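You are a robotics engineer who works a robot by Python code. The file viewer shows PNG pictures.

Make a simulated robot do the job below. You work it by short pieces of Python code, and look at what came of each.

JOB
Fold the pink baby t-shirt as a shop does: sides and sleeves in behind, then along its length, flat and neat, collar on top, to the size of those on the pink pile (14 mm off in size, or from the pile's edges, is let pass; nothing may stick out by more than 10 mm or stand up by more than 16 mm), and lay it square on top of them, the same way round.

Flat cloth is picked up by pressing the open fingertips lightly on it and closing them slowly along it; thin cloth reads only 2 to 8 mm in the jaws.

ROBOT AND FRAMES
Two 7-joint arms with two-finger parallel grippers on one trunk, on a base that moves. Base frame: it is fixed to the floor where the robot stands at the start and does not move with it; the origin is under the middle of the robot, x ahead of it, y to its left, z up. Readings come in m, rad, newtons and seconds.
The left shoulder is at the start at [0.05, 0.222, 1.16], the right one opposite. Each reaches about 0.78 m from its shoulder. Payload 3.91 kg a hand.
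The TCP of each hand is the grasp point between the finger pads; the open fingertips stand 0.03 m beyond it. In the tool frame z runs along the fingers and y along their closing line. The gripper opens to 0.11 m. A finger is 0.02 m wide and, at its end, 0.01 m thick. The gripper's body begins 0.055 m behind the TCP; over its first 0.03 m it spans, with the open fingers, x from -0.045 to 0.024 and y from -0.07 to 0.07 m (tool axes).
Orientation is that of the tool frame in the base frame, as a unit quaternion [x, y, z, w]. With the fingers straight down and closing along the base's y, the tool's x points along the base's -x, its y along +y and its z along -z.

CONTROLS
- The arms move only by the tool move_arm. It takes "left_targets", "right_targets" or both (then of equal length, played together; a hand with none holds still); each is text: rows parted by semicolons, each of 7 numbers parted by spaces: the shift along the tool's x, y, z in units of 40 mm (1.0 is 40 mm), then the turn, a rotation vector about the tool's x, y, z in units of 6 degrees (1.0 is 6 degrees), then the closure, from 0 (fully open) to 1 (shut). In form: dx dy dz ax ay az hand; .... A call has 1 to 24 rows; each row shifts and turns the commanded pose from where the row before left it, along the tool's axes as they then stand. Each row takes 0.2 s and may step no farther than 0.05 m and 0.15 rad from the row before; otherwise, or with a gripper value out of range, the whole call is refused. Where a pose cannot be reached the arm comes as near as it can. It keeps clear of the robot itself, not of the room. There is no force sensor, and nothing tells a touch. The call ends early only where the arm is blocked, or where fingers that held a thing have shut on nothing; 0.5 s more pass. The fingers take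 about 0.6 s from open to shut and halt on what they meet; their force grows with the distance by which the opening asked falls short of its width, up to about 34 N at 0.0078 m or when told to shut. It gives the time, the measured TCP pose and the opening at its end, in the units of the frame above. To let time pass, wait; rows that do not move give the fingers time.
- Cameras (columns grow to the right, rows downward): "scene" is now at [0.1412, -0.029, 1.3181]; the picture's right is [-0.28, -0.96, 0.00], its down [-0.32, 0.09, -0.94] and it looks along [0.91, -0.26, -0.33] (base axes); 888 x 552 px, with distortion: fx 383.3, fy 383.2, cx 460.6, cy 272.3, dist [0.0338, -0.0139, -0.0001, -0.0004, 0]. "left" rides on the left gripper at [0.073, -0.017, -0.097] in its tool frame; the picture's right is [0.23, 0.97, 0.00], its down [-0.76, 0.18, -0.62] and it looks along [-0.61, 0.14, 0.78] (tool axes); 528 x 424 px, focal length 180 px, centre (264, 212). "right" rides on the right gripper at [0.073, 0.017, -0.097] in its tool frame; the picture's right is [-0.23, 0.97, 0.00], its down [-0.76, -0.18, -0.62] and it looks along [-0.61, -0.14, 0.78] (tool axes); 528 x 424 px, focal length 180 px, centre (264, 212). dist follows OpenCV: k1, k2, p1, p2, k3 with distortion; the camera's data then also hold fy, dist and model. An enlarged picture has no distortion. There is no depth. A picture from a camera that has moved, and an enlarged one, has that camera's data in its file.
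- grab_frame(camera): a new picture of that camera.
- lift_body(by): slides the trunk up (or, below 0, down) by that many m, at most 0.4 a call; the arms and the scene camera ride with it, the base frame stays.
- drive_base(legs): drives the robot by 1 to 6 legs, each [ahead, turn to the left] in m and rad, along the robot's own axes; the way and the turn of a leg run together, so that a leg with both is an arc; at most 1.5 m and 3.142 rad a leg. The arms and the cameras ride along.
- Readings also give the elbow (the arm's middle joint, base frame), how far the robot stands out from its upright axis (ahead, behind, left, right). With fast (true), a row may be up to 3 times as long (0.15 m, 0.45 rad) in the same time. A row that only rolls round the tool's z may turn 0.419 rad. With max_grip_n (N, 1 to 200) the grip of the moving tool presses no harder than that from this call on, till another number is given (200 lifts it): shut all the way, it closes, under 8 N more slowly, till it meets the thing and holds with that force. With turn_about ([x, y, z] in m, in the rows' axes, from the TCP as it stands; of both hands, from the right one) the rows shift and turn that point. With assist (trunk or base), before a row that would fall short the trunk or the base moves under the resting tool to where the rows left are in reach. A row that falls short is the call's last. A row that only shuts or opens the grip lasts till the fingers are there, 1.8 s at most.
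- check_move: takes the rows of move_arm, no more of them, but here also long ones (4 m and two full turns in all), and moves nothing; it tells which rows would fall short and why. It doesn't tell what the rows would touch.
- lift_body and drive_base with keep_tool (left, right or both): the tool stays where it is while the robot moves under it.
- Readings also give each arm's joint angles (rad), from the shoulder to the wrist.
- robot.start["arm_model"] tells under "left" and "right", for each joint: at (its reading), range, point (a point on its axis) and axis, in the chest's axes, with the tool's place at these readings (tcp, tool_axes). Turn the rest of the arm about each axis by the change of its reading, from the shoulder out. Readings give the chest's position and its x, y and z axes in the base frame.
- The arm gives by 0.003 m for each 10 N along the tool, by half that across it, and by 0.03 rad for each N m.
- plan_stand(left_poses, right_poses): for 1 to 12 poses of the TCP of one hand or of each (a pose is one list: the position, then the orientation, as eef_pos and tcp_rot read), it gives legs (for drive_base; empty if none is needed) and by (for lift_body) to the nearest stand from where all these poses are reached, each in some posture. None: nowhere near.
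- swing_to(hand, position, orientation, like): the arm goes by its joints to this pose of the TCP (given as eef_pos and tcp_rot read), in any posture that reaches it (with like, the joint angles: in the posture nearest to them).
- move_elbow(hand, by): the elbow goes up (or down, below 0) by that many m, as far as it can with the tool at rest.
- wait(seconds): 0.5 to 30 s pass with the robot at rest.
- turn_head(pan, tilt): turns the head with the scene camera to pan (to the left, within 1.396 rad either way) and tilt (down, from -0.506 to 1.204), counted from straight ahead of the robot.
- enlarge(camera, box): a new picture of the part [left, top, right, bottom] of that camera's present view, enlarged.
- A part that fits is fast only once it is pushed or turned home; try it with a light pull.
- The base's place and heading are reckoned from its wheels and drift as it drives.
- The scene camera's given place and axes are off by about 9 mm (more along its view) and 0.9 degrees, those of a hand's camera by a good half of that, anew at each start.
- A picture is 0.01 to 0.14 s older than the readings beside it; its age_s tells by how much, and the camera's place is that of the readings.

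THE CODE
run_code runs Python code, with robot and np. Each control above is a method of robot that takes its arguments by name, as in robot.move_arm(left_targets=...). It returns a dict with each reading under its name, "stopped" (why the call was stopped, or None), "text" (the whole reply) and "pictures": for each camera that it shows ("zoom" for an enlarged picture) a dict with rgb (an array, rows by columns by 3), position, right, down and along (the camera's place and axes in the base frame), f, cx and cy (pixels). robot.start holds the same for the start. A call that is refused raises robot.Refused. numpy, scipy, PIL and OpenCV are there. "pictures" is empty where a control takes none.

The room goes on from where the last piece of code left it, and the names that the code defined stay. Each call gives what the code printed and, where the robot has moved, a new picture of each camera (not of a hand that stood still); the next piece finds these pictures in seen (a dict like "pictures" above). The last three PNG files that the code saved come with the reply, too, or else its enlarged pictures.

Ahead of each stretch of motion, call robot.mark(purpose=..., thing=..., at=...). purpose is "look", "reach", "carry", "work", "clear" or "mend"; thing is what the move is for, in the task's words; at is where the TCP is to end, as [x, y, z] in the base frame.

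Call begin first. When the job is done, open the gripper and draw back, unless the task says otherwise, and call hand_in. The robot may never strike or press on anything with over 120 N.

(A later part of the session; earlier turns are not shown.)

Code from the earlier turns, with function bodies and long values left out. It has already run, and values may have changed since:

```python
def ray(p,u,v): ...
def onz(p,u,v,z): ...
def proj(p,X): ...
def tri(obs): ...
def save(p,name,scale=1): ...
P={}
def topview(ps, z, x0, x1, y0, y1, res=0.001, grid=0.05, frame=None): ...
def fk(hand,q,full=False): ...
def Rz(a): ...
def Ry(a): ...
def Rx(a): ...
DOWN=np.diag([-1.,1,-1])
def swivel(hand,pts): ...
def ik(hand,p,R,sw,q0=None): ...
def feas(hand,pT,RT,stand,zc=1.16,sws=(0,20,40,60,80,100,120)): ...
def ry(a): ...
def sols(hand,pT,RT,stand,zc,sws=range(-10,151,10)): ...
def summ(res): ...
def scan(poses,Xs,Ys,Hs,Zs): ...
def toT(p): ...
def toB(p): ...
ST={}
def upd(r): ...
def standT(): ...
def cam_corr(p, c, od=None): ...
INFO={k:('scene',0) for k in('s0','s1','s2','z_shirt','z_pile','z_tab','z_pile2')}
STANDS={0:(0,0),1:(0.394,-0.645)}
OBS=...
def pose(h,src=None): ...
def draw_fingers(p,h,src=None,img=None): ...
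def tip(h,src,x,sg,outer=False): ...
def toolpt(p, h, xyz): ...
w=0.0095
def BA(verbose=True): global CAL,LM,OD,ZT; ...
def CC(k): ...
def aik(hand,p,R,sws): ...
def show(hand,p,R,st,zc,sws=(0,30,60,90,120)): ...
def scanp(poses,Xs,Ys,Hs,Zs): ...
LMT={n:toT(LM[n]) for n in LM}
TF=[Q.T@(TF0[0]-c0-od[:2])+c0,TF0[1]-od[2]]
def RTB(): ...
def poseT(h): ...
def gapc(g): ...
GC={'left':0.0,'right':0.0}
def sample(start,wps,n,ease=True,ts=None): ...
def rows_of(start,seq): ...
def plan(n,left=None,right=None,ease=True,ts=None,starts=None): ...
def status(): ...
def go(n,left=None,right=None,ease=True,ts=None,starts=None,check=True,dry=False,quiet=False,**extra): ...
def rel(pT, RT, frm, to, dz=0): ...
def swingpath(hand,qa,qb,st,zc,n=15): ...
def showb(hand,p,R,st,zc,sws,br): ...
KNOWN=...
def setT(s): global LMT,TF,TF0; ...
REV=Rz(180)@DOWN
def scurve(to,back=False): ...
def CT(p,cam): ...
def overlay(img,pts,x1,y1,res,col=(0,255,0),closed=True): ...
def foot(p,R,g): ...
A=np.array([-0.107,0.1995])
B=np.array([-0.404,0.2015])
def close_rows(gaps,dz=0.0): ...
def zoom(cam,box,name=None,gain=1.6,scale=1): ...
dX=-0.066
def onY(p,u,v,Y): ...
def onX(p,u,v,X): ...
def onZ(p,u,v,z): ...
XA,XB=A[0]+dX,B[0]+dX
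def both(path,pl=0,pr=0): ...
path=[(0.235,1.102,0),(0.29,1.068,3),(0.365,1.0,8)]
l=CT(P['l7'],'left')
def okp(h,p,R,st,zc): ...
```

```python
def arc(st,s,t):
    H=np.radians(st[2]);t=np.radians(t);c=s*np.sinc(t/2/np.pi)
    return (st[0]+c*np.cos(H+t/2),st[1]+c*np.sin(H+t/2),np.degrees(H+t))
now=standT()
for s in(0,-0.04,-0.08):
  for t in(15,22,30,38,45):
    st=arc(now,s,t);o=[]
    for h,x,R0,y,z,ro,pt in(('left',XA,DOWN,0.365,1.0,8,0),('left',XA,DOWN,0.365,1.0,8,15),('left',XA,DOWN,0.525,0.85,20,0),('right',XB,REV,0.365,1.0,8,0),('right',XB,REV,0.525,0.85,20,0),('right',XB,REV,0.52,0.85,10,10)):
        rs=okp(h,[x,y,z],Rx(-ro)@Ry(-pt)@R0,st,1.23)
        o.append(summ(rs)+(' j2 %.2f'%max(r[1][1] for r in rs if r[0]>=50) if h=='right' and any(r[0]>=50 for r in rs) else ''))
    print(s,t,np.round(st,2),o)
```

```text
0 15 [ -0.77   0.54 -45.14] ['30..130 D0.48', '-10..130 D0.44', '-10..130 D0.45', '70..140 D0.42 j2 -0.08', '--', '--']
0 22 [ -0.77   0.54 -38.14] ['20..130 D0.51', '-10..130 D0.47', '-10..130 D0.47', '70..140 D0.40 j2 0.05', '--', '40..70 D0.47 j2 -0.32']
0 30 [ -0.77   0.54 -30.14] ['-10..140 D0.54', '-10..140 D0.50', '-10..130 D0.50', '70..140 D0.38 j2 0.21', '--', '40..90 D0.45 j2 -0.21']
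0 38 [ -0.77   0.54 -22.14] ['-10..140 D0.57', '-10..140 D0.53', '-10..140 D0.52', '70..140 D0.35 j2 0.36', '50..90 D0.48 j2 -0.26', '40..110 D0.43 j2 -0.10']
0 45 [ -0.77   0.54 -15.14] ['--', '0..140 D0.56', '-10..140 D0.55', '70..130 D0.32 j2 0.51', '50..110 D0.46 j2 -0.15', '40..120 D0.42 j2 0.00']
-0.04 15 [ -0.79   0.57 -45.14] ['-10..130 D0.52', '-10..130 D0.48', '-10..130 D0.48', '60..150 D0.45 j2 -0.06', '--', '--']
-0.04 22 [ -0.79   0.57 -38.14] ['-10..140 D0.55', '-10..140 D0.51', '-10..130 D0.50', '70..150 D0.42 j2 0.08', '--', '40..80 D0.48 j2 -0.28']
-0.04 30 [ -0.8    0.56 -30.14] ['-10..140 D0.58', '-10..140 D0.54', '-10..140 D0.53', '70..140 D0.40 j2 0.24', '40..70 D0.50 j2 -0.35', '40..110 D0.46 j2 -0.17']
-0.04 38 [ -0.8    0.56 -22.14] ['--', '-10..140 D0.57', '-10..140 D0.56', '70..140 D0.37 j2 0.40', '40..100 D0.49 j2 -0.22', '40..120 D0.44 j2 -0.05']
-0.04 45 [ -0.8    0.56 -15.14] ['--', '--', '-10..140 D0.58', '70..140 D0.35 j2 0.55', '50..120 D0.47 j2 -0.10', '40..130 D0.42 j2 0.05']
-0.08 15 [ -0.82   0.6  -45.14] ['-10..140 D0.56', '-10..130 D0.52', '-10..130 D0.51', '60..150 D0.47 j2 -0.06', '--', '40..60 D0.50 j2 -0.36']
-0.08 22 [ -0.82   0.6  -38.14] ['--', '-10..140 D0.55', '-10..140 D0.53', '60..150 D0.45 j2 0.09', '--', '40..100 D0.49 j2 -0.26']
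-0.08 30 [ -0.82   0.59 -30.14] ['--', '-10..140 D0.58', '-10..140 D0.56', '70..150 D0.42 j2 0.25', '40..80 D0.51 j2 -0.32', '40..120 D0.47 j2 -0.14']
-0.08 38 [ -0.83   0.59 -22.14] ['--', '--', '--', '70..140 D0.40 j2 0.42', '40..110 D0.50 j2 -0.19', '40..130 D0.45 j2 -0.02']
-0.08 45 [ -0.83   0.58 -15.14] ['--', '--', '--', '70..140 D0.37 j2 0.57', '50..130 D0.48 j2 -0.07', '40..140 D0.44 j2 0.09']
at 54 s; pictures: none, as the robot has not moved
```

```python
robot.mark(purpose="work", thing="pink baby t-shirt", at=list(toB([XA,0.365,1.0])))
r=upd(robot.drive_base(legs=[[-0.015,float(np.radians(32))]],keep_tool='both'));print(r['text'].split('\n')[-1]);status()
path=[(0.44,0.93,13,0,3),(0.495,0.875,18,0,6),(0.525,0.852,20,0,8)]
go(12,**both(path),dry=True)
```

```text
head pan, tilt: [0.602, 0.649]
stand [ -0.781   0.55  -28.623] zc 1.2307 out [0.67, 0.29, 0.32, 0.33] t 58.7
left [-0.172   0.3625  0.9987] z [-0.002 -0.145 -0.989] y [ 0.005  0.989 -0.145] gap 0.005 E [-0.364  0.604  1.163] sw 54 [ 1.302  0.136 -0.944  0.661  1.033 -1.581  0.895]
right [-0.4699  0.3637  1.0002] z [ 0.002 -0.135 -0.991] y [ 0.005 -0.991  0.135] gap 0.0038 E [-0.612  0.139  1.212] sw 91 [ 1.511  0.264 -1.651  1.876 -1.716  1.618  1.122]
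CHECK: every row is in reach
at 59 s; pictures: scene
```

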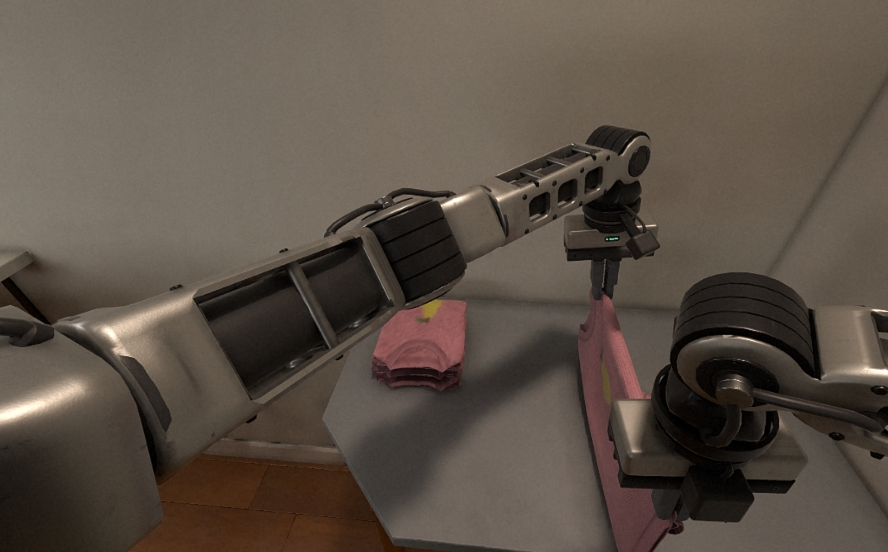

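```python
P['s8']=seen['scene']
P['z8']=zoom('scene',[300,290,560,552],'a.png',1.6)
print(P['z8']['rgb'].shape)
for n in('A','B','pcL','pcR','pbL','pbR','pleaf'):print(n,proj(CT(P['z8'],'scene'),toB(LMT[n])))
```

```text
(549, 888, 3)
A [[220.2874 272.4191]]
B [[370.1908 521.4503]]
pcL [[363.1945 170.0716]]
pcR [[472.4419 175.575 ]]
pbL [[364.8943 206.1605]]
pbR [[471.0061 214.7967]]
pleaf [[428.7518  64.5178]]
at 59 s; pictures: a.png
```

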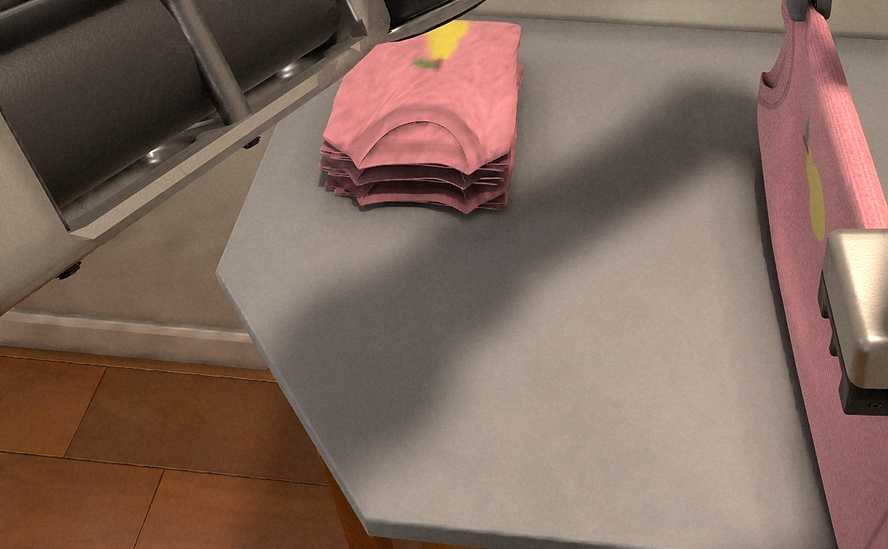

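```python
robot.mark(purpose="work", thing="pink baby t-shirt", at=list(toB([XA,0.525,0.852])))
go(13,**both(path))
```

```text
["left joints allow a turn about the tool's z of: [3.665, -2.618]", "right joints allow a turn about the tool's z of: [1.92, -4.363]"]
stand [ -0.781   0.55  -28.623] zc 1.2311 out [0.58, 0.29, 0.46, 0.29] t 62.3
left [-0.1728  0.5249  0.8526] z [ 0.004 -0.342 -0.94 ] y [ 0.002  0.94  -0.342] gap 0.0037 E [-0.392  0.777  1.061] sw 58 [ 0.763  0.625 -0.764  1.136  1.161 -1.271  0.714]
right [-0.4699  0.5255  0.8517] z [ 0.141 -0.341 -0.929] y [-0.004 -0.939  0.344] gap 0.0038 E [-0.564  0.326  1.122] sw 88 [ 1.182 -0.386 -1.984  1.374 -2.087  1.585  1.398]
at 63 s; pictures: scene, right, left
```

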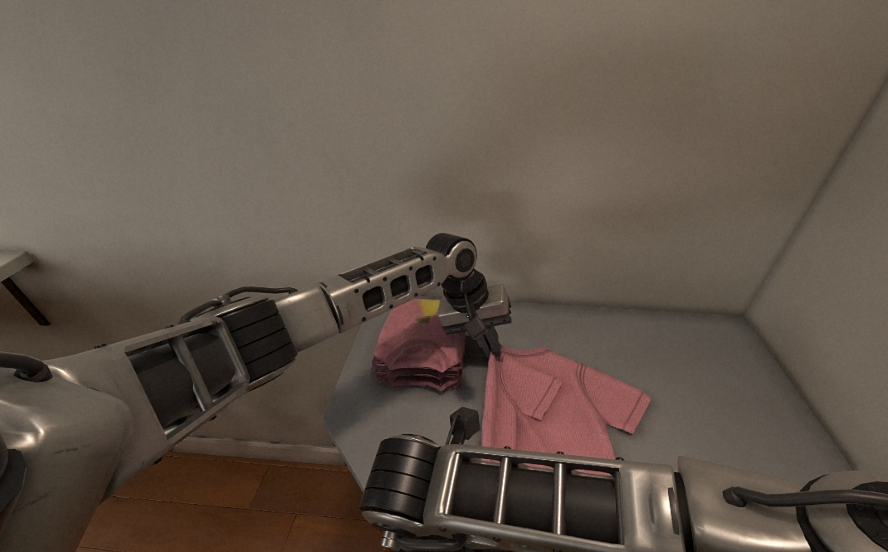

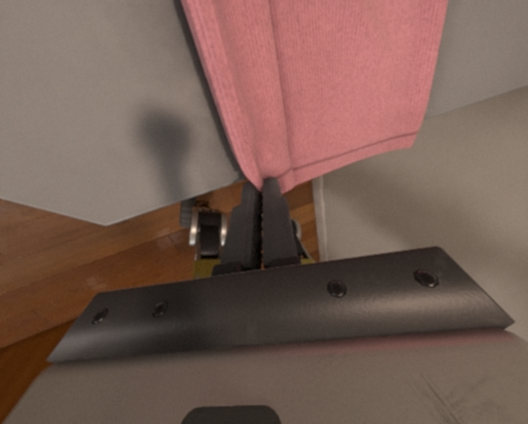

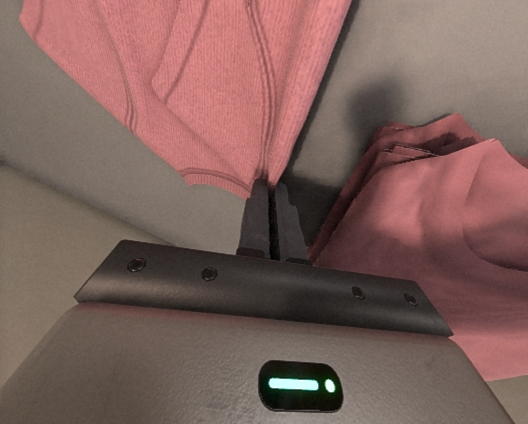

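```python
P['s9']=seen['scene'];P['l9']=seen['left'];P['r9']=seen['right']
z=zoom('scene',[460,320,680,460],'a.png',1.5)
zoom('right',[170,60,430,268],'b.png',1.3,2)
save(topview([CT(P['s9'],'scene'),CT(z,'scene')],0.805,-0.52,-0.08,0.18,0.62,res=0.0006,grid=0.02,frame=TF),'c.png')
```

```text
at 63 s; pictures: a.png, b.png, c.png
```

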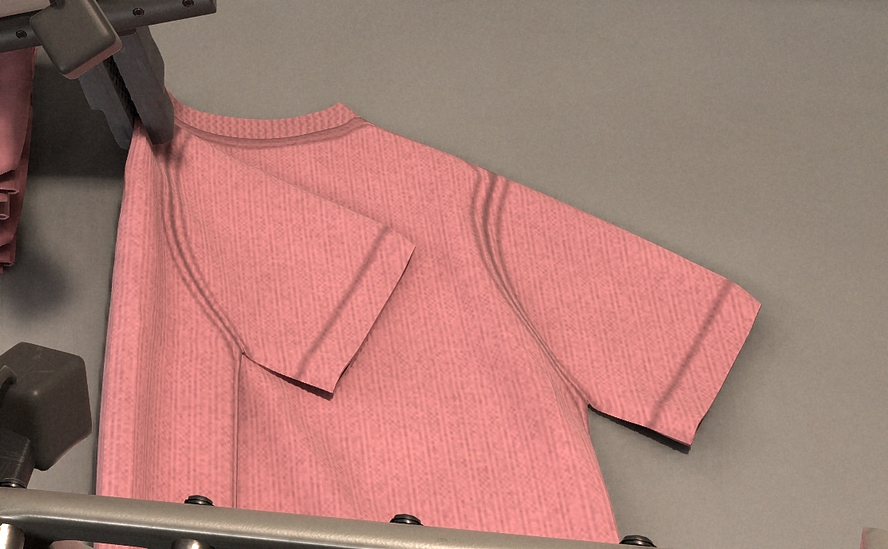

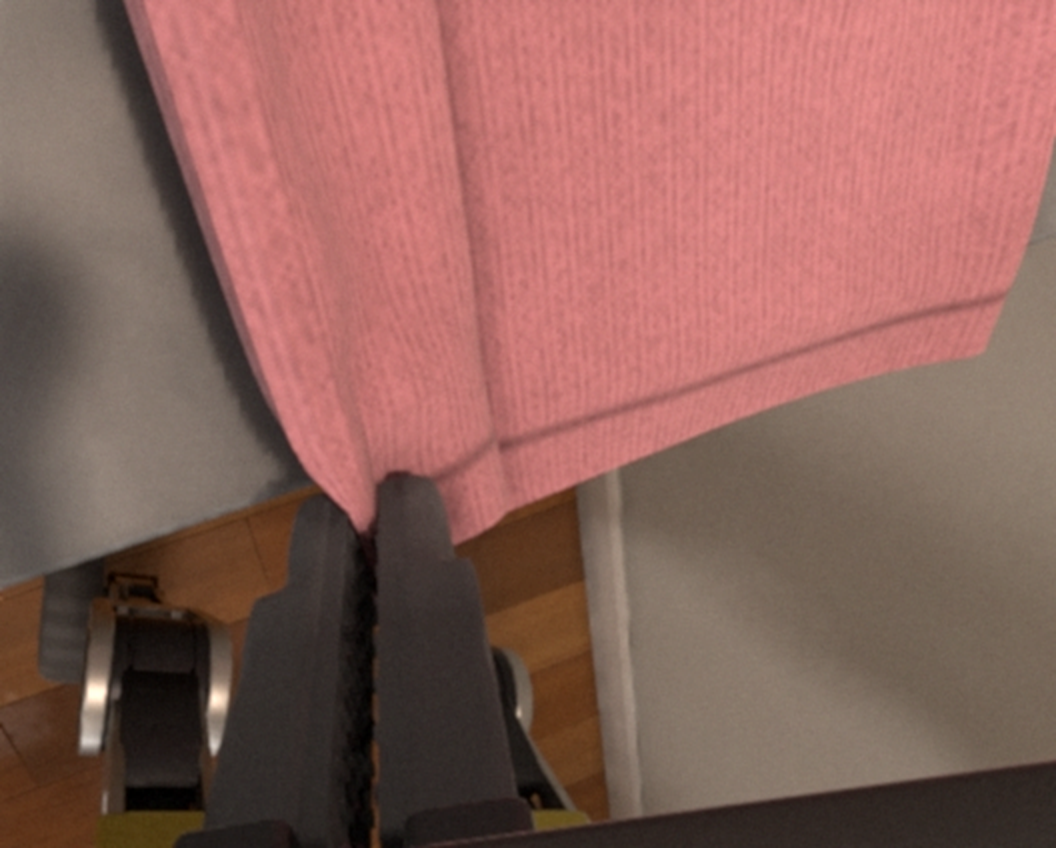

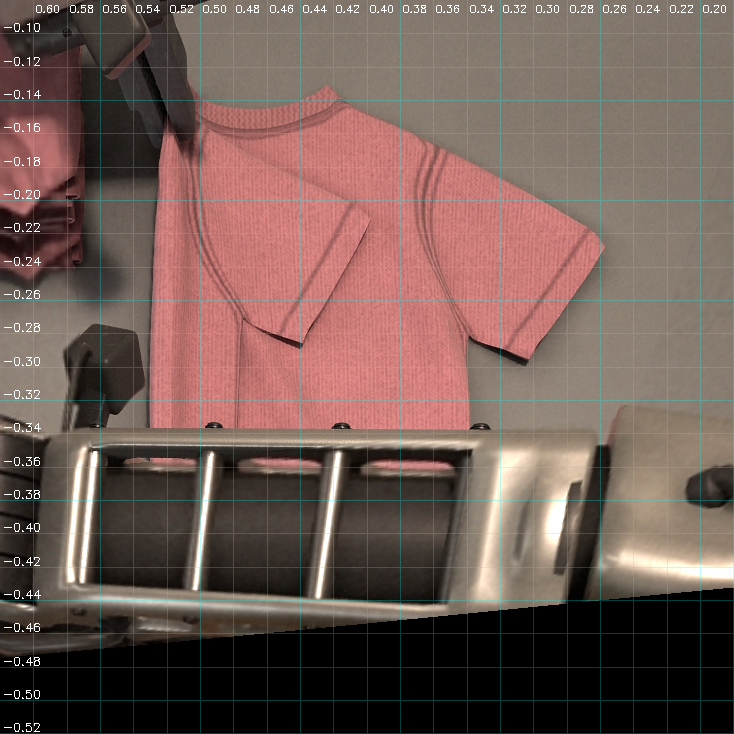

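```python
c25=gapc(0.026)
RA=Rx(-20)@DOWN;RB=Rx(-20)@Ry(-8)@REV
robot.mark(purpose="clear", thing="pink baby t-shirt", at=list(toB([XA,0.53,0.93])))
go(10,left=[([XA,0.528,0.847],RA,0.95),([XA,0.532,0.847],RA,c25),([XA,0.533,0.852],RA,c25),([XA-0.01,0.525,0.93],Rx(-8)@DOWN,gapc(0.035))],
     right=[([XB,0.528,0.847],RB,0.95),([XB,0.532,0.847],RB,c25),([XB,0.533,0.852],RB,c25),([XB,0.52,0.93],Rx(-8)@REV,gapc(0.035))],ts=[0,0.15,0.35,0.55,1],ease=False)
```

```text
["left joints allow a turn about the tool's z of: [4.014, -2.618]", "right joints allow a turn about the tool's z of: [1.92, -4.363]"]
stand [ -0.781   0.55  -28.623] zc 1.2308 out [0.58, 0.29, 0.46, 0.29] t 65.0
left [-0.1832  0.5253  0.9297] z [-0.003 -0.134 -0.991] y [-0.002  0.991 -0.134] gap 0.0346 E [-0.369  0.769  1.095] sw 60 [ 0.937  0.648 -0.859  1.29   1.1   -1.58   0.93 ]
right [-0.4698  0.5189  0.9313] z [ 0.001 -0.139 -0.99 ] y [ 0.002 -0.99   0.139] gap 0.035 E [-0.563  0.272  1.142] sw 80 [ 1.264 -0.215 -1.696  1.562 -1.906  1.648  1.309]
at 65 s; pictures: scene, right, left
```

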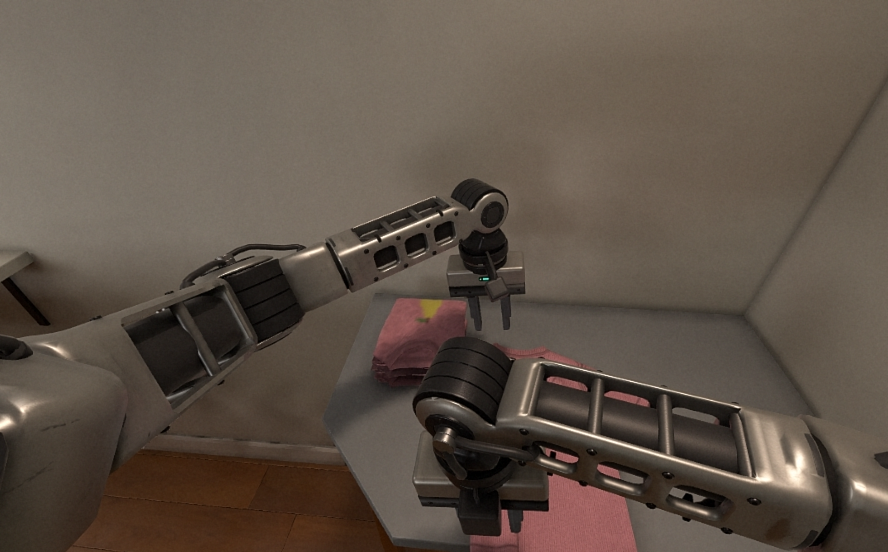

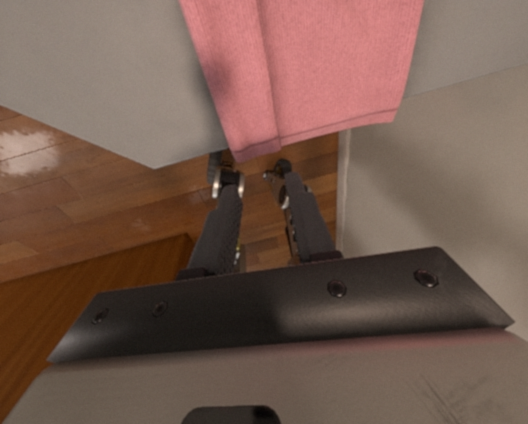

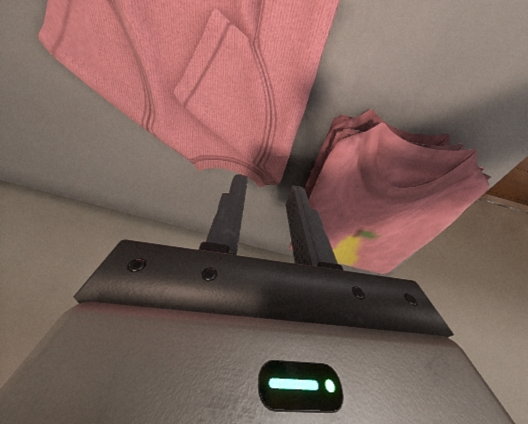

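```python
P['l10']=seen['left'];P['r10']=seen['right'];P['s10']=seen['scene']
zl=zoom('left',[30,0,350,257]);zr=zoom('right',[170,0,430,209]);P['zl10']=zl;P['zr10']=zr
a=topview([CT(P['l10'],'left'),CT(zl,'left')],0.806,-0.34,-0.10,0.22,0.64,res=0.0005,grid=0.02,frame=TF)
b=topview([CT(P['r10'],'right'),CT(zr,'right')],0.804,-0.52,-0.30,0.22,0.64,res=0.0005,grid=0.02,frame=TF)
save(np.vstack([a,b]),'a.png')
```

```text
at 65 s; pictures: a.png
```

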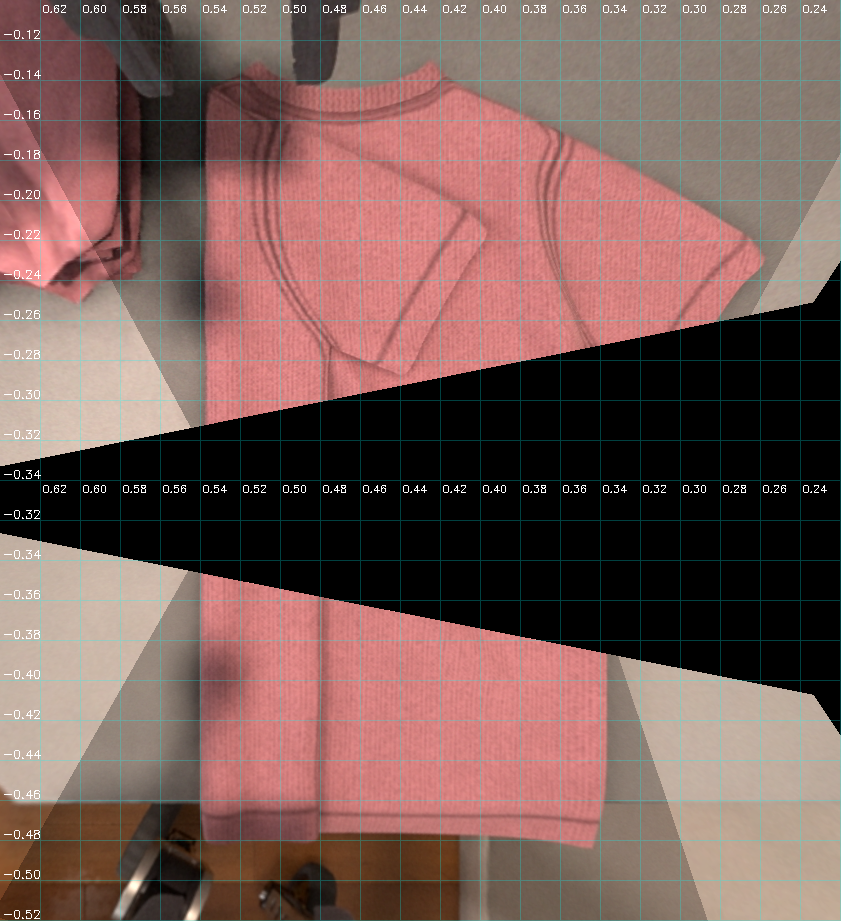

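```python
now=standT();st=arc(now,0.0,-14)
for zc in(1.16,1.19):
  print(zc,[summ(okp(h,p,R,st,zc)) for h,p,R in(('left',[-0.235,0.281,0.832],DOWN),('left',[-0.235,0.485,0.85],Rx(-20)@DOWN),('right',[-0.447,0.353,0.832],REV),('right',[-0.447,0.42,0.846],Rx(-20)@REV),('right',[-0.447,0.45,0.846],Rx(-10)@REV))])
for r_ in okp('right',[-0.447,0.42,0.846],Rx(-20)@REV,st,1.17):print(r_[0],np.round(r_[1],2))
```

```text
1.16 ['-10..140 D0.55', '10..120 D0.40', '20..140 D0.47', '60..90 D0.49', '40..90 D0.48']
1.19 ['-10..140 D0.56', '-10..120 D0.41', '20..140 D0.48', '40..90 D0.50', '40..90 D0.49']
50 [ 0.88 -0.33 -1.43  1.31 -2.57  1.96  0.72]
60 [ 0.99 -0.32 -1.53  1.31 -2.4   1.89  0.81]
70 [ 1.1  -0.32 -1.64  1.31 -2.25  1.81  0.88]
80 [ 1.21 -0.33 -1.74  1.31 -2.1   1.72  0.95]
90 [ 1.31 -0.36 -1.85  1.31 -1.95  1.63  0.99]
at 65 s; pictures: none, as the robot has not moved
```

```python
robot.mark(purpose="reach", thing="second side and sleeve of the pink baby t-shirt", at=list(toB([-0.235,0.283,0.885])))
r=upd(robot.drive_base(legs=[[0.0,float(np.radians(-11))]]))
go(9,left=[([-0.238,0.287,0.955],DOWN,gapc(0.03))],right=[([-0.447,0.355,0.955],REV,gapc(0.026))])
r=upd(robot.lift_body(by=-0.07));r=upd(robot.turn_head(pan=0.4,tilt=0.85));status()
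```

```text
["left joints allow a turn about the tool's z of: [4.189, -1.92]", "right joints allow a turn about the tool's z of: [2.269, -3.84]"]
stand [ -0.779   0.544 -39.452] zc 1.2308 out [0.64, 0.29, 0.34, 0.29] t 68.6
left [-0.2382  0.2867  0.9552] z [ 0.003 -0.002 -1.   ] y [-0.001  1.    -0.002] gap 0.0315 E [-0.359  0.549  1.125] sw 54 [ 1.166  0.208 -0.958  0.88   0.93  -1.679  1.197]
right [-0.4468  0.3549  0.9546] z [-0.002  0.001 -1.   ] y [ 0.001 -1.    -0.001] gap 0.0259 E [-0.658  0.16   1.16 ] sw 82 [ 1.333  0.072 -1.59   1.56  -1.805  1.532  0.806]
stand [ -0.779   0.544 -39.452] zc 1.162 out [0.64, 0.29, 0.34, 0.29] t 71.2
left [-0.2382  0.2868  0.8853] z [ 0.003 -0.002 -1.   ] y [ 0.002  1.    -0.002] gap 0.0315 E [-0.358  0.549  1.057] sw 55 [ 1.168  0.211 -0.969  0.88   0.939 -1.674  1.199]
right [-0.4467  0.3547  0.8846] z [-0.002  0.001 -1.   ] y [ 0.001 -1.    -0.001] gap 0.0259 E [-0.66   0.161  1.09 ] sw 82 [ 1.326  0.072 -1.587  1.559 -1.812  1.536  0.806]
at 71 s; pictures: scene, right, left
```

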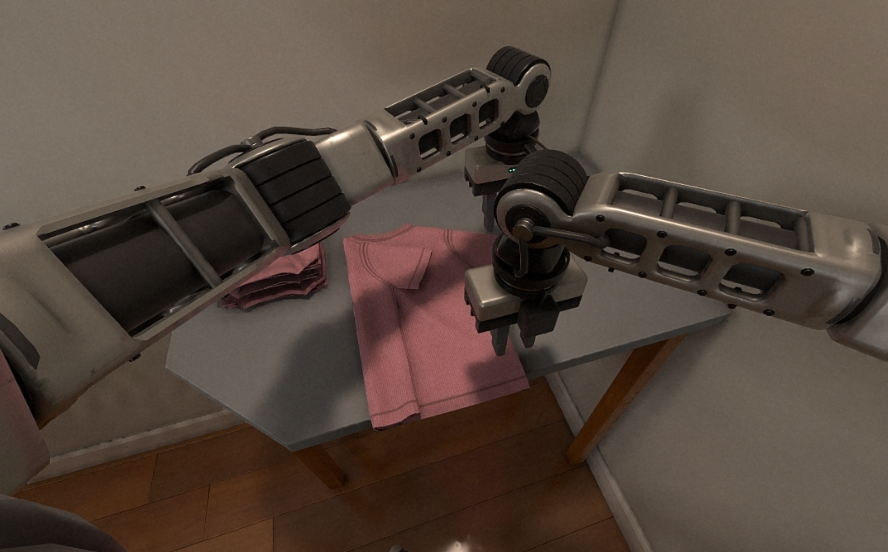

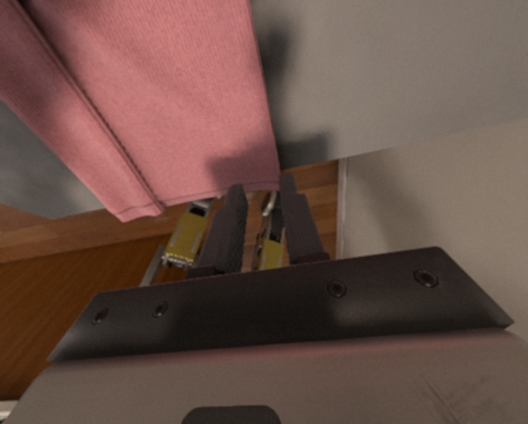

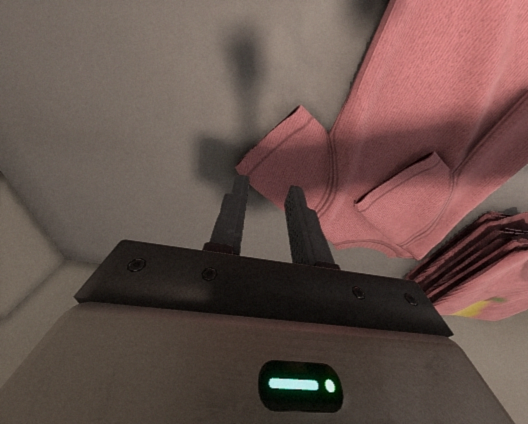

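```python
P['s11']=seen['scene'];P['l11']=seen['left'];P['r11']=seen['right'];ST11=dict(ST)
P['z11']=zoom('scene',[150,210,560,463],'a.png',1.6)
P['z11h']=zoom('scene',[350,320,550,444],'b.png',1.8)
P['zl11']=zoom('left',[200,70,460,279],'c.png',1.5,1.6)
P['zr11']=zoom('right',[90,60,330,253])
```

```text
at 71 s; pictures: a.png, b.png, c.png
```

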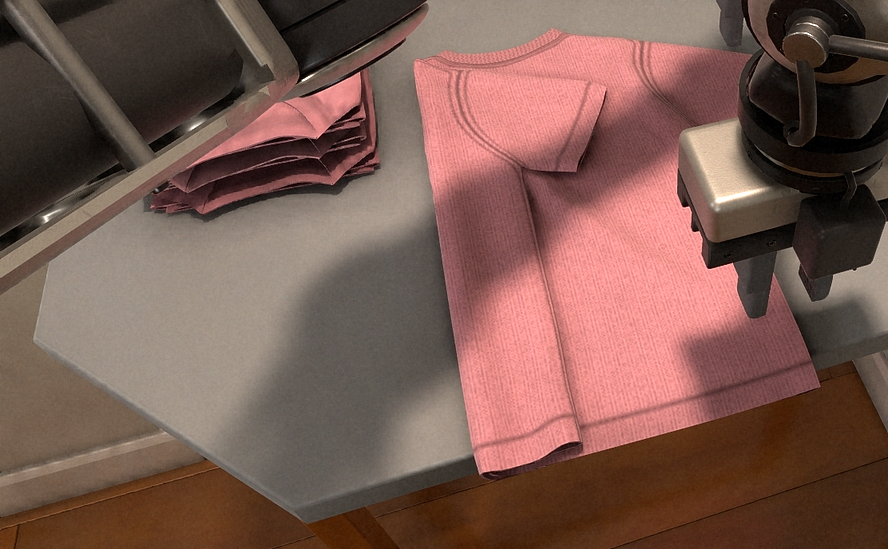

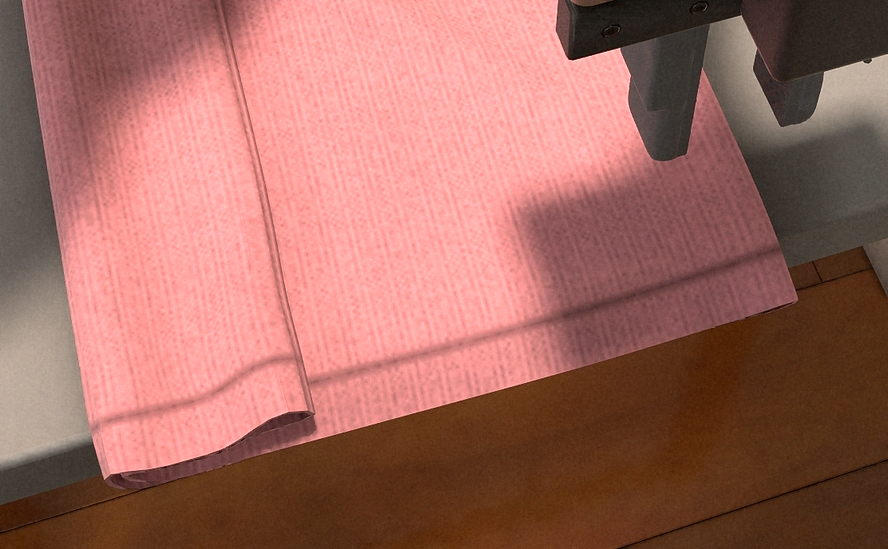

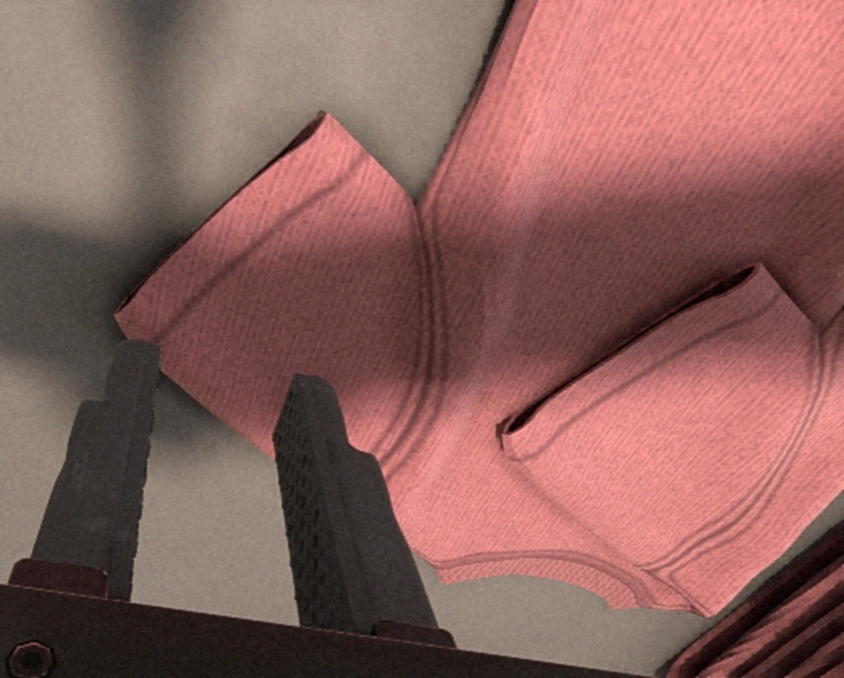

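```python
ZT_PRIOR=[0.7995,0.0005]
STANDS[3]=tuple(ST['chest position'][:2])
INFO.update({'z11':('scene',3),'z11h':('scene',3),'s11':('scene',3),'zl11':('left',3),'l11':('left',3),'zr11':('right',3),'r11':('right',3)})
for n,os_ in dict(A=[('z11',35,340)],B=[('z11',303,508)],pcR=[('z11',315,140)],pbL=[('z11',202,216)],pbR=[('z11',331,184)],C=[('s11',730,311)],D=[('l11',66,260)]).items():OBS[n]+=os_
OBS.update(t1=[('z11',606,86),('zl11',315,270)],u1=[('z11',576,171),('zl11',473.8,164.4)],cR=[('z11',556,29),('zl11',275.6,364.4)],fc=[('z11',415,60),('zl11',443,385.6)],
           flc=[('z11h',314,413),('r11',160,215)])
KNOWN+=[('z11h',686,155,tip('right',ST11,-w,-1),3),('z11h',655,160,tip('right',ST11,-w,-1,True),3),('z11h',783,126,tip('right',ST11,-w,1),3),('z11h',808,121,tip('right',ST11,-w,1,True),3)]
BA();setT(3)
for n in LMT:print(n,LMT[n])
status()
a=topview([CT(P['l11'],'left'),CT(P['zl11'],'left')],0.805,-0.34,-0.10,0.22,0.60,res=0.0005,grid=0.02,frame=TF)
b=topview([CT(P['r11'],'right'),CT(P['zr11'],'right')],0.804,-0.52,-0.32,0.22,0.60,res=0.0005,grid=0.02,frame=TF)
save(np.vstack([a,b]),'a.png')
save(topview([CT(P['s11'],'scene'),CT(P['z11'],'scene')],0.806,-0.52,-0.10,0.26,0.64,res=0.0005,grid=0.02,frame=TF),'b.png')
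```

```text
resid A z_tab [0.5054 3.1788]
  resid A s2 [-0.2285 -2.2919]
  resid B z_r [-0.9675  3.7618]
  resid B s2 [ 0.839  -1.7745]
  resid B z11 [-6.0982  0.3516]
  resid D z_shirt [ 4.7527 -0.4787]
  resid hemN zr5 [-3.016  -3.3827]
  resid colN zl4 [-3.2989  1.4919]
  resid psL z3_pile [0.0517 4.5176]
  known s1 [2.0261 0.6782]
  known s1 [ 2.1027 -0.666 ]
  known z4_lh [ 5.9572 -1.7121]
  known z4_lh [6.6847 2.0715]
  known z11h [0.3172 4.7588]
  known z11h [-7.5823  4.27  ]
cost 66.36120805958709 zt 0.7982720681449073 +- 0.0007452300707525171
{'scene': array([ 0.0091, -0.0033,  0.0113,  0.    ,  0.0105,  0.0115]), 'left': array([-0.0026, -0.0027,  0.0011,  0.0035, -0.003 ,  0.0025]), 'right': array([-0.0001, -0.003 ,  0.0111,  0.0024,  0.0065,  0.0021])}
{0: None, 1: array([ 0.0047,  0.0021, -0.0079,  0.394 , -0.645 ]), 2: array([ 0.0024,  0.0023, -0.0145,  0.5858, -0.5735]), 3: array([ 0.0025,  0.003 , -0.0186,  0.5047, -0.5997])}
A [-0.3089  0.7775  0.7983]
B [-0.458   0.6281  0.797 ]
C [-0.458   0.0028  0.7982]
D [0.    0.    0.798]
E [-0.0008  0.7775  0.7983]
hemF [-0.4142  0.1436  0.8056]
hemN [-0.4133  0.4081  0.8009]
colN [-0.0577  0.3222  0.8022]
colF [-0.0563  0.2264  0.8004]
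stem [-0.1687  0.2739  0.8027]
leaf [-0.1739  0.2609  0.8029]
pitF [-0.2084  0.1386  0.8018]
pitN [-0.2088  0.4096  0.8019]
slN1 [-0.1524  0.4903  0.8033]
slF1 [-0.1543  0.0599  0.8043]
pcL [-0.2451  0.6778  0.8491]
pcR [-0.2455  0.5935  0.8526]
psL [-0.2208  0.7133  0.8542]
pleaf [-0.1343  0.6457  0.8561]
pbL [-0.2484  0.6804  0.8083]
pbR [-0.2511  0.5952  0.8119]
t1 [-0.2155  0.3925  0.8094]
u1 [-0.2872  0.4336  0.8082]
cR [-0.129   0.4137  0.8024]
fc [-0.1498  0.5274  0.8181]
flc [-0.4767  0.475   0.8148]
stand [ -0.778   0.542 -39.677] zc 1.162 out [0.64, 0.29, 0.34, 0.29] t 71.2
left [-0.2376  0.282   0.8853] z [ 0.003 -0.002 -1.   ] y [ 0.005  1.    -0.002] gap 0.0315 E [-0.356  0.545  1.057] sw 55 [ 1.168  0.211 -0.969  0.88   0.939 -1.674  1.199]
right [-0.4458  0.3507  0.8846] z [-0.002  0.001 -1.   ] y [-0.003 -1.    -0.001] gap 0.0259 E [-0.66   0.157  1.09 ] sw 82 [ 1.326  0.072 -1.587  1.559 -1.812  1.536  0.806]
at 71 s; pictures: a.png, b.png
```

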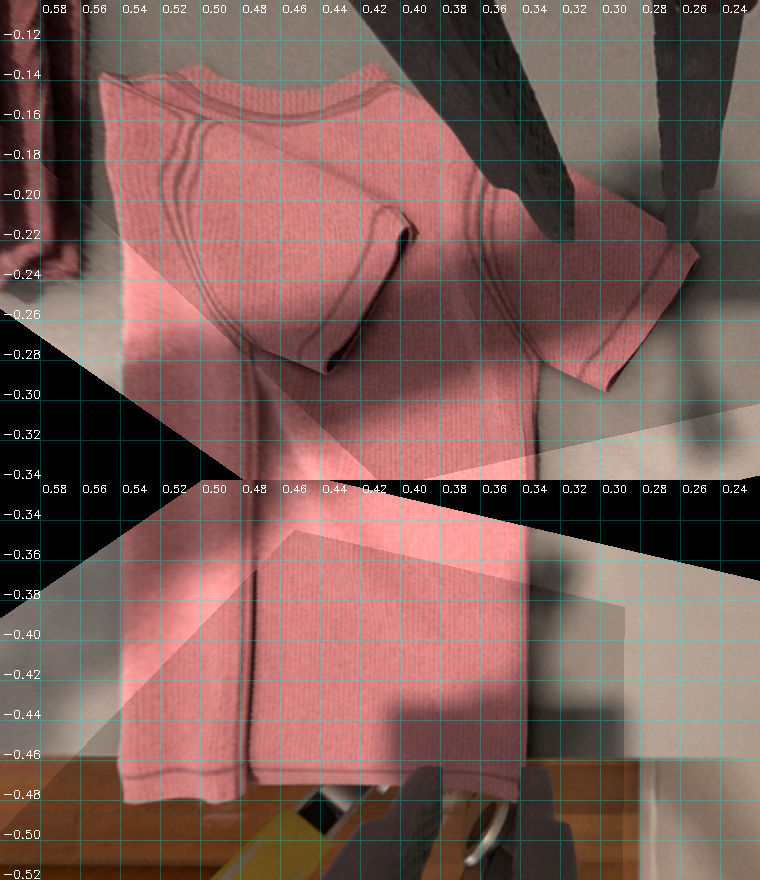

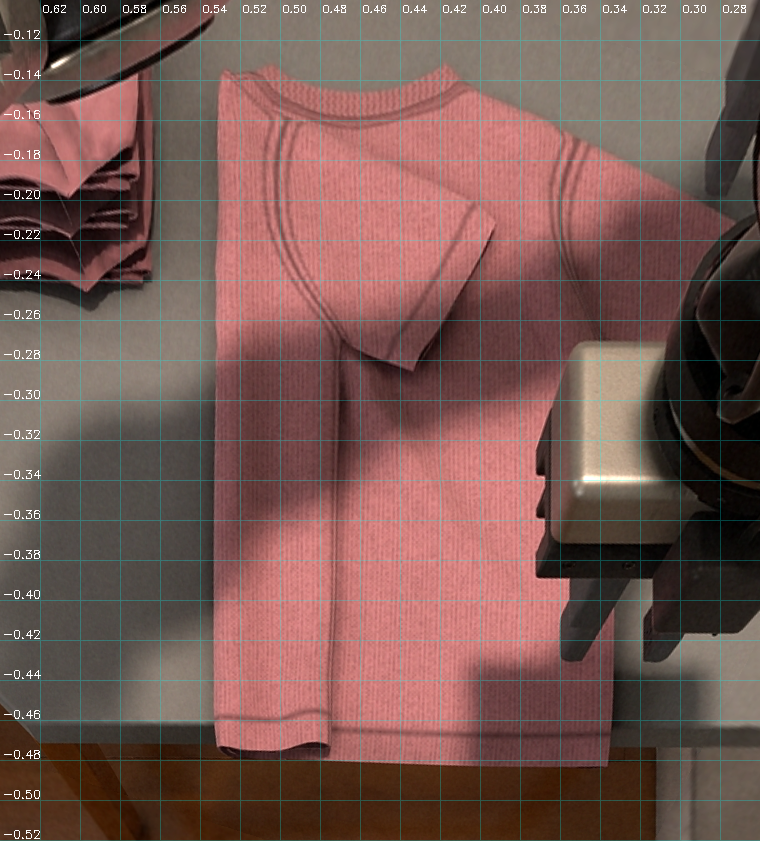

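```python
A2=np.array([-0.232,0.277]);B2=np.array([-0.446,0.354])
robot.mark(purpose="reach", thing="second side and sleeve of the pink baby t-shirt", at=list(toB([*A2,0.832])))
go(7,left=[([*A2,0.845],DOWN,GC['left']),([*A2,0.829],DOWN,GC['left'])],right=[([*B2,0.845],REV,GC['right']),([*B2,0.829],REV,GC['right'])],ts=[0,0.55,1])
zoom('left',[165,100,365,260],'a.png',2);zoom('right',[165,100,365,260],'b.png',2)
```

```text
["left joints allow a turn about the tool's z of: [4.189, -1.92]", "right joints allow a turn about the tool's z of: [2.793, -3.84]"]
stand [ -0.778   0.542 -39.677] zc 1.1621 out [0.65, 0.29, 0.32, 0.29] t 73.2
left [-0.2323  0.2761  0.8325] z [ 0.002 -0.004 -1.   ] y [-0.002  1.    -0.004] gap 0.0293 E [-0.373  0.527  1.046] sw 54 [ 1.133  0.131 -0.979  0.672  0.902 -1.524  1.115]
right [-0.4457  0.3542  0.8319] z [ 0.001  0.002 -1.   ] y [-0.001 -1.    -0.002] gap 0.0259 E [-0.661  0.166  1.064] sw 81 [ 1.241  0.051 -1.658  1.487 -1.892  1.442  0.782]
at 73 s; pictures: scene, right, left, a.png, b.png
```

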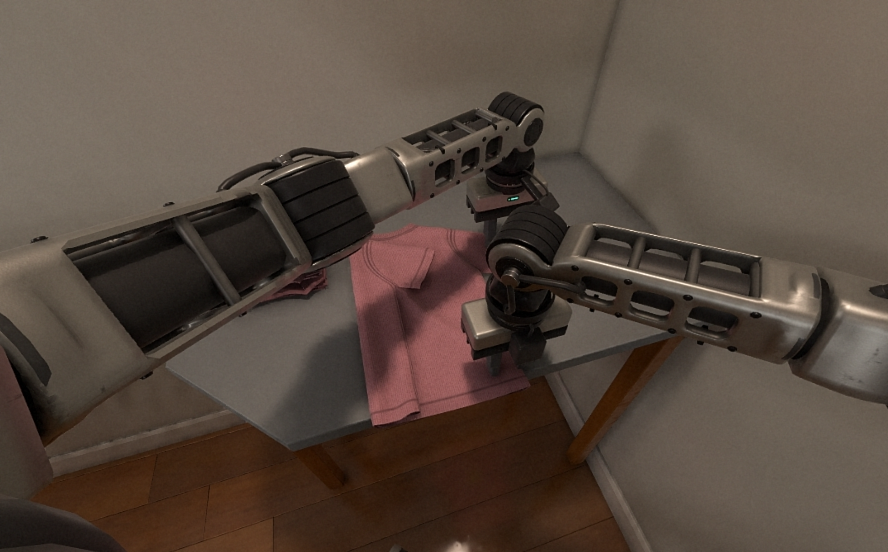

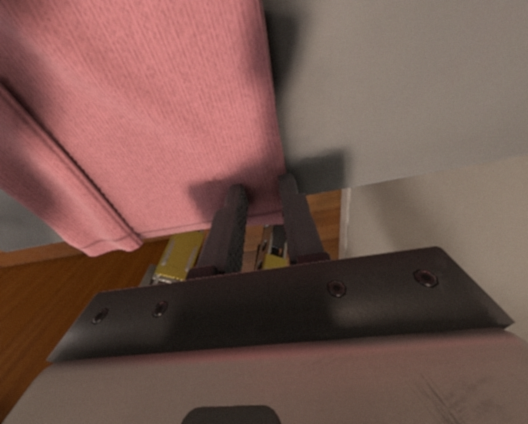

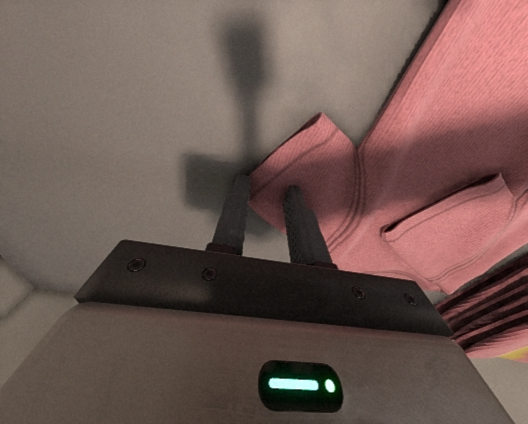

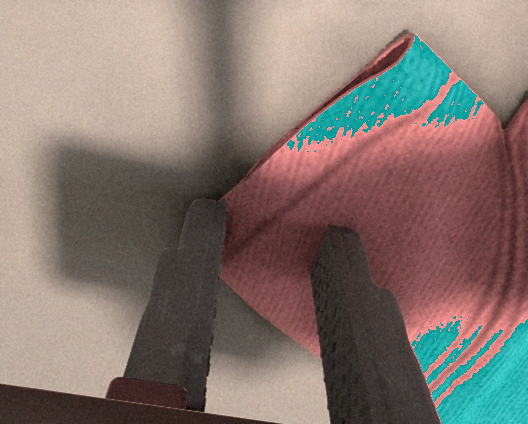

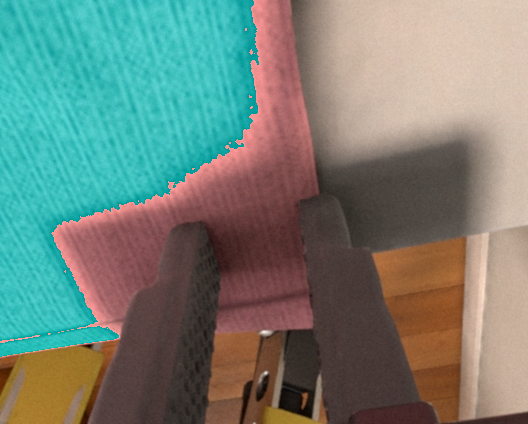

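```python
def zoom(cam,box,name=None,gain=1.6,scale=1):
    p=robot.enlarge(camera=cam,box=[int(v) for v in box])['pictures']['zoom']
    if name:save(np.clip(p['rgb'].astype(float)*gain,0,255).astype(np.uint8),name,scale)
    return p
def close_one(g0,gaps,sgn,gend=0.005):
    out=[];g=g0
    for x in gaps:
        xe=max(x,gend);out.append('0 %.4f 0 0 0 0 %.4f'%(sgn*(g-xe)/2/0.04,gapc(x)));g=xe
    return ';'.join(out)
r=upd(robot.move_arm(left_targets=close_one(0.0293,[0.025,0.021,0.017,0.013,0.0,0.0],1),right_targets=close_one(0.026,[0.0225,0.019,0.016,0.0125,0.0,0.0],-1)));GC['left']=GC['right']=1.0;status()
zoom('left',[165,100,365,260],'a.png',1.5);zoom('right',[165,100,365,260],'b.png',1.4);zoom('scene',[460,340,560,402],'c.png',1.8)
```

```text
stand [ -0.778   0.542 -39.677] zc 1.162 out [0.64, 0.29, 0.33, 0.29] t 74.7
left [-0.2324  0.2874  0.8326] z [ 0.002 -0.004 -1.   ] y [-0.002  1.    -0.004] gap 0.0021 E [-0.366  0.543  1.039] sw 54 [ 1.103  0.185 -0.972  0.773  0.902 -1.552  1.141]
right [-0.4456  0.3635  0.832 ] z [ 0.007  0.002 -1.   ] y [-0.003 -1.    -0.002] gap 0.003 E [-0.658  0.171  1.063] sw 81 [ 1.237  0.031 -1.662  1.489 -1.899  1.443  0.806]
at 75 s; pictures: scene, right, left, a.png, b.png, c.png
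```

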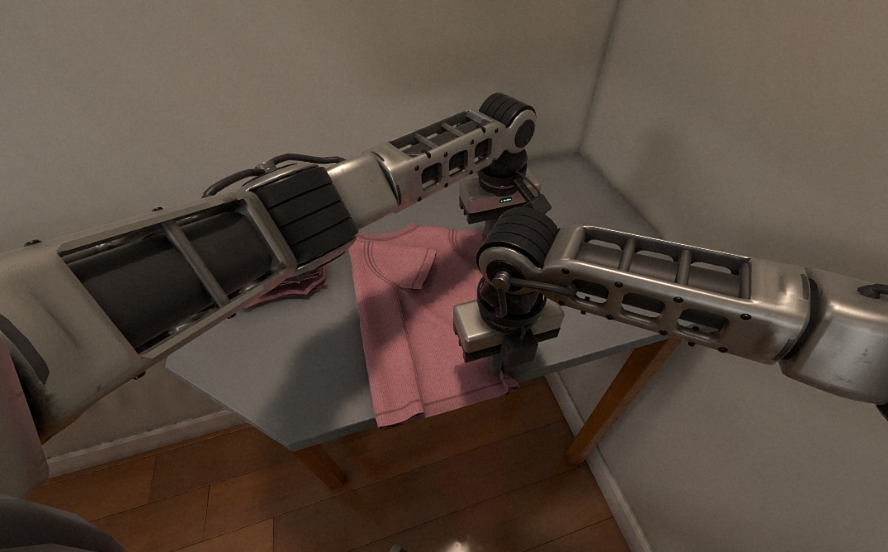

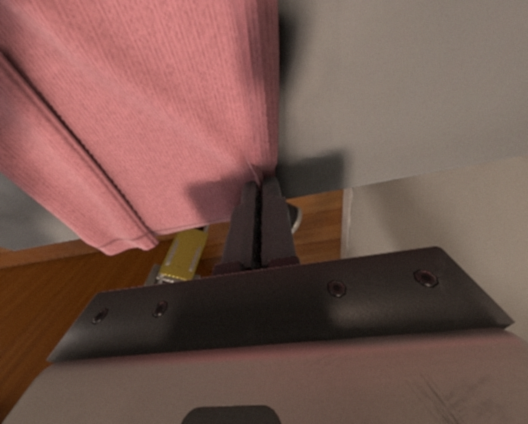

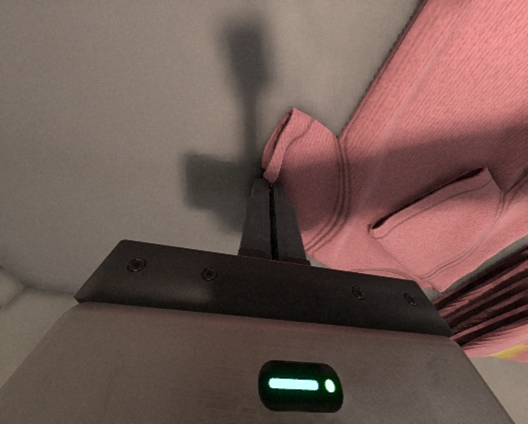

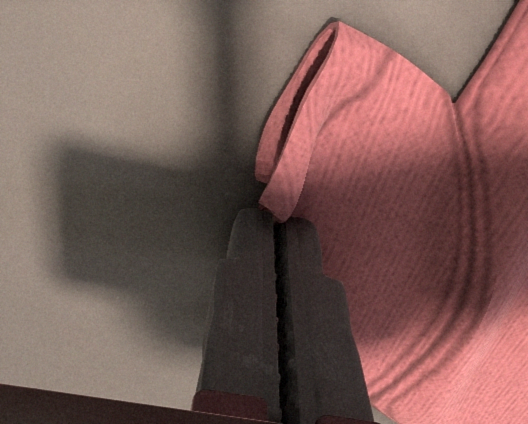

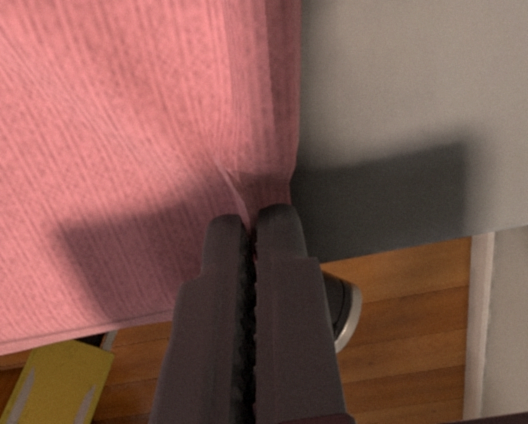

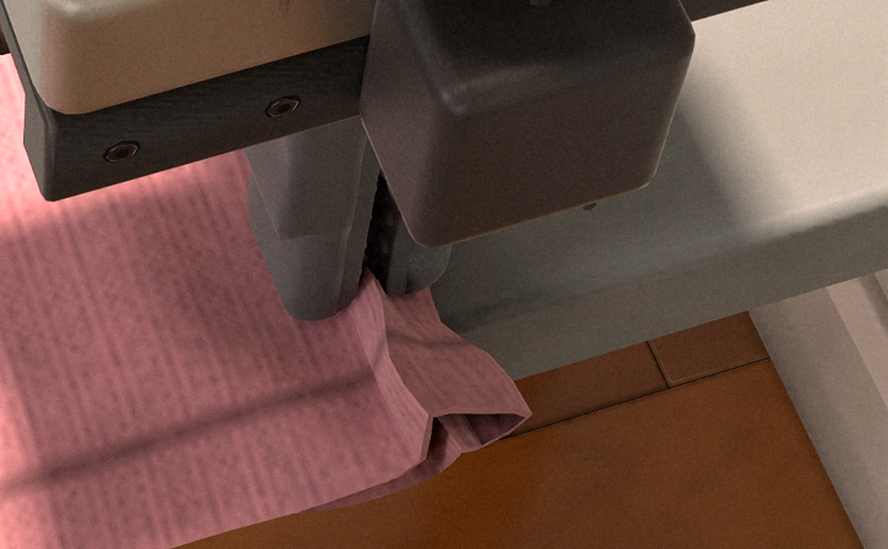

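```python
P['s12']=seen['scene'];z=zoom('scene',[330,210,560,440])
save(topview([CT(P['s12'],'scene'),CT(z,'scene')],0.806,-0.52,-0.10,0.26,0.64,res=0.0005,grid=0.02,frame=TF),'b.png')
```

```text
at 75 s; pictures: b.png
```

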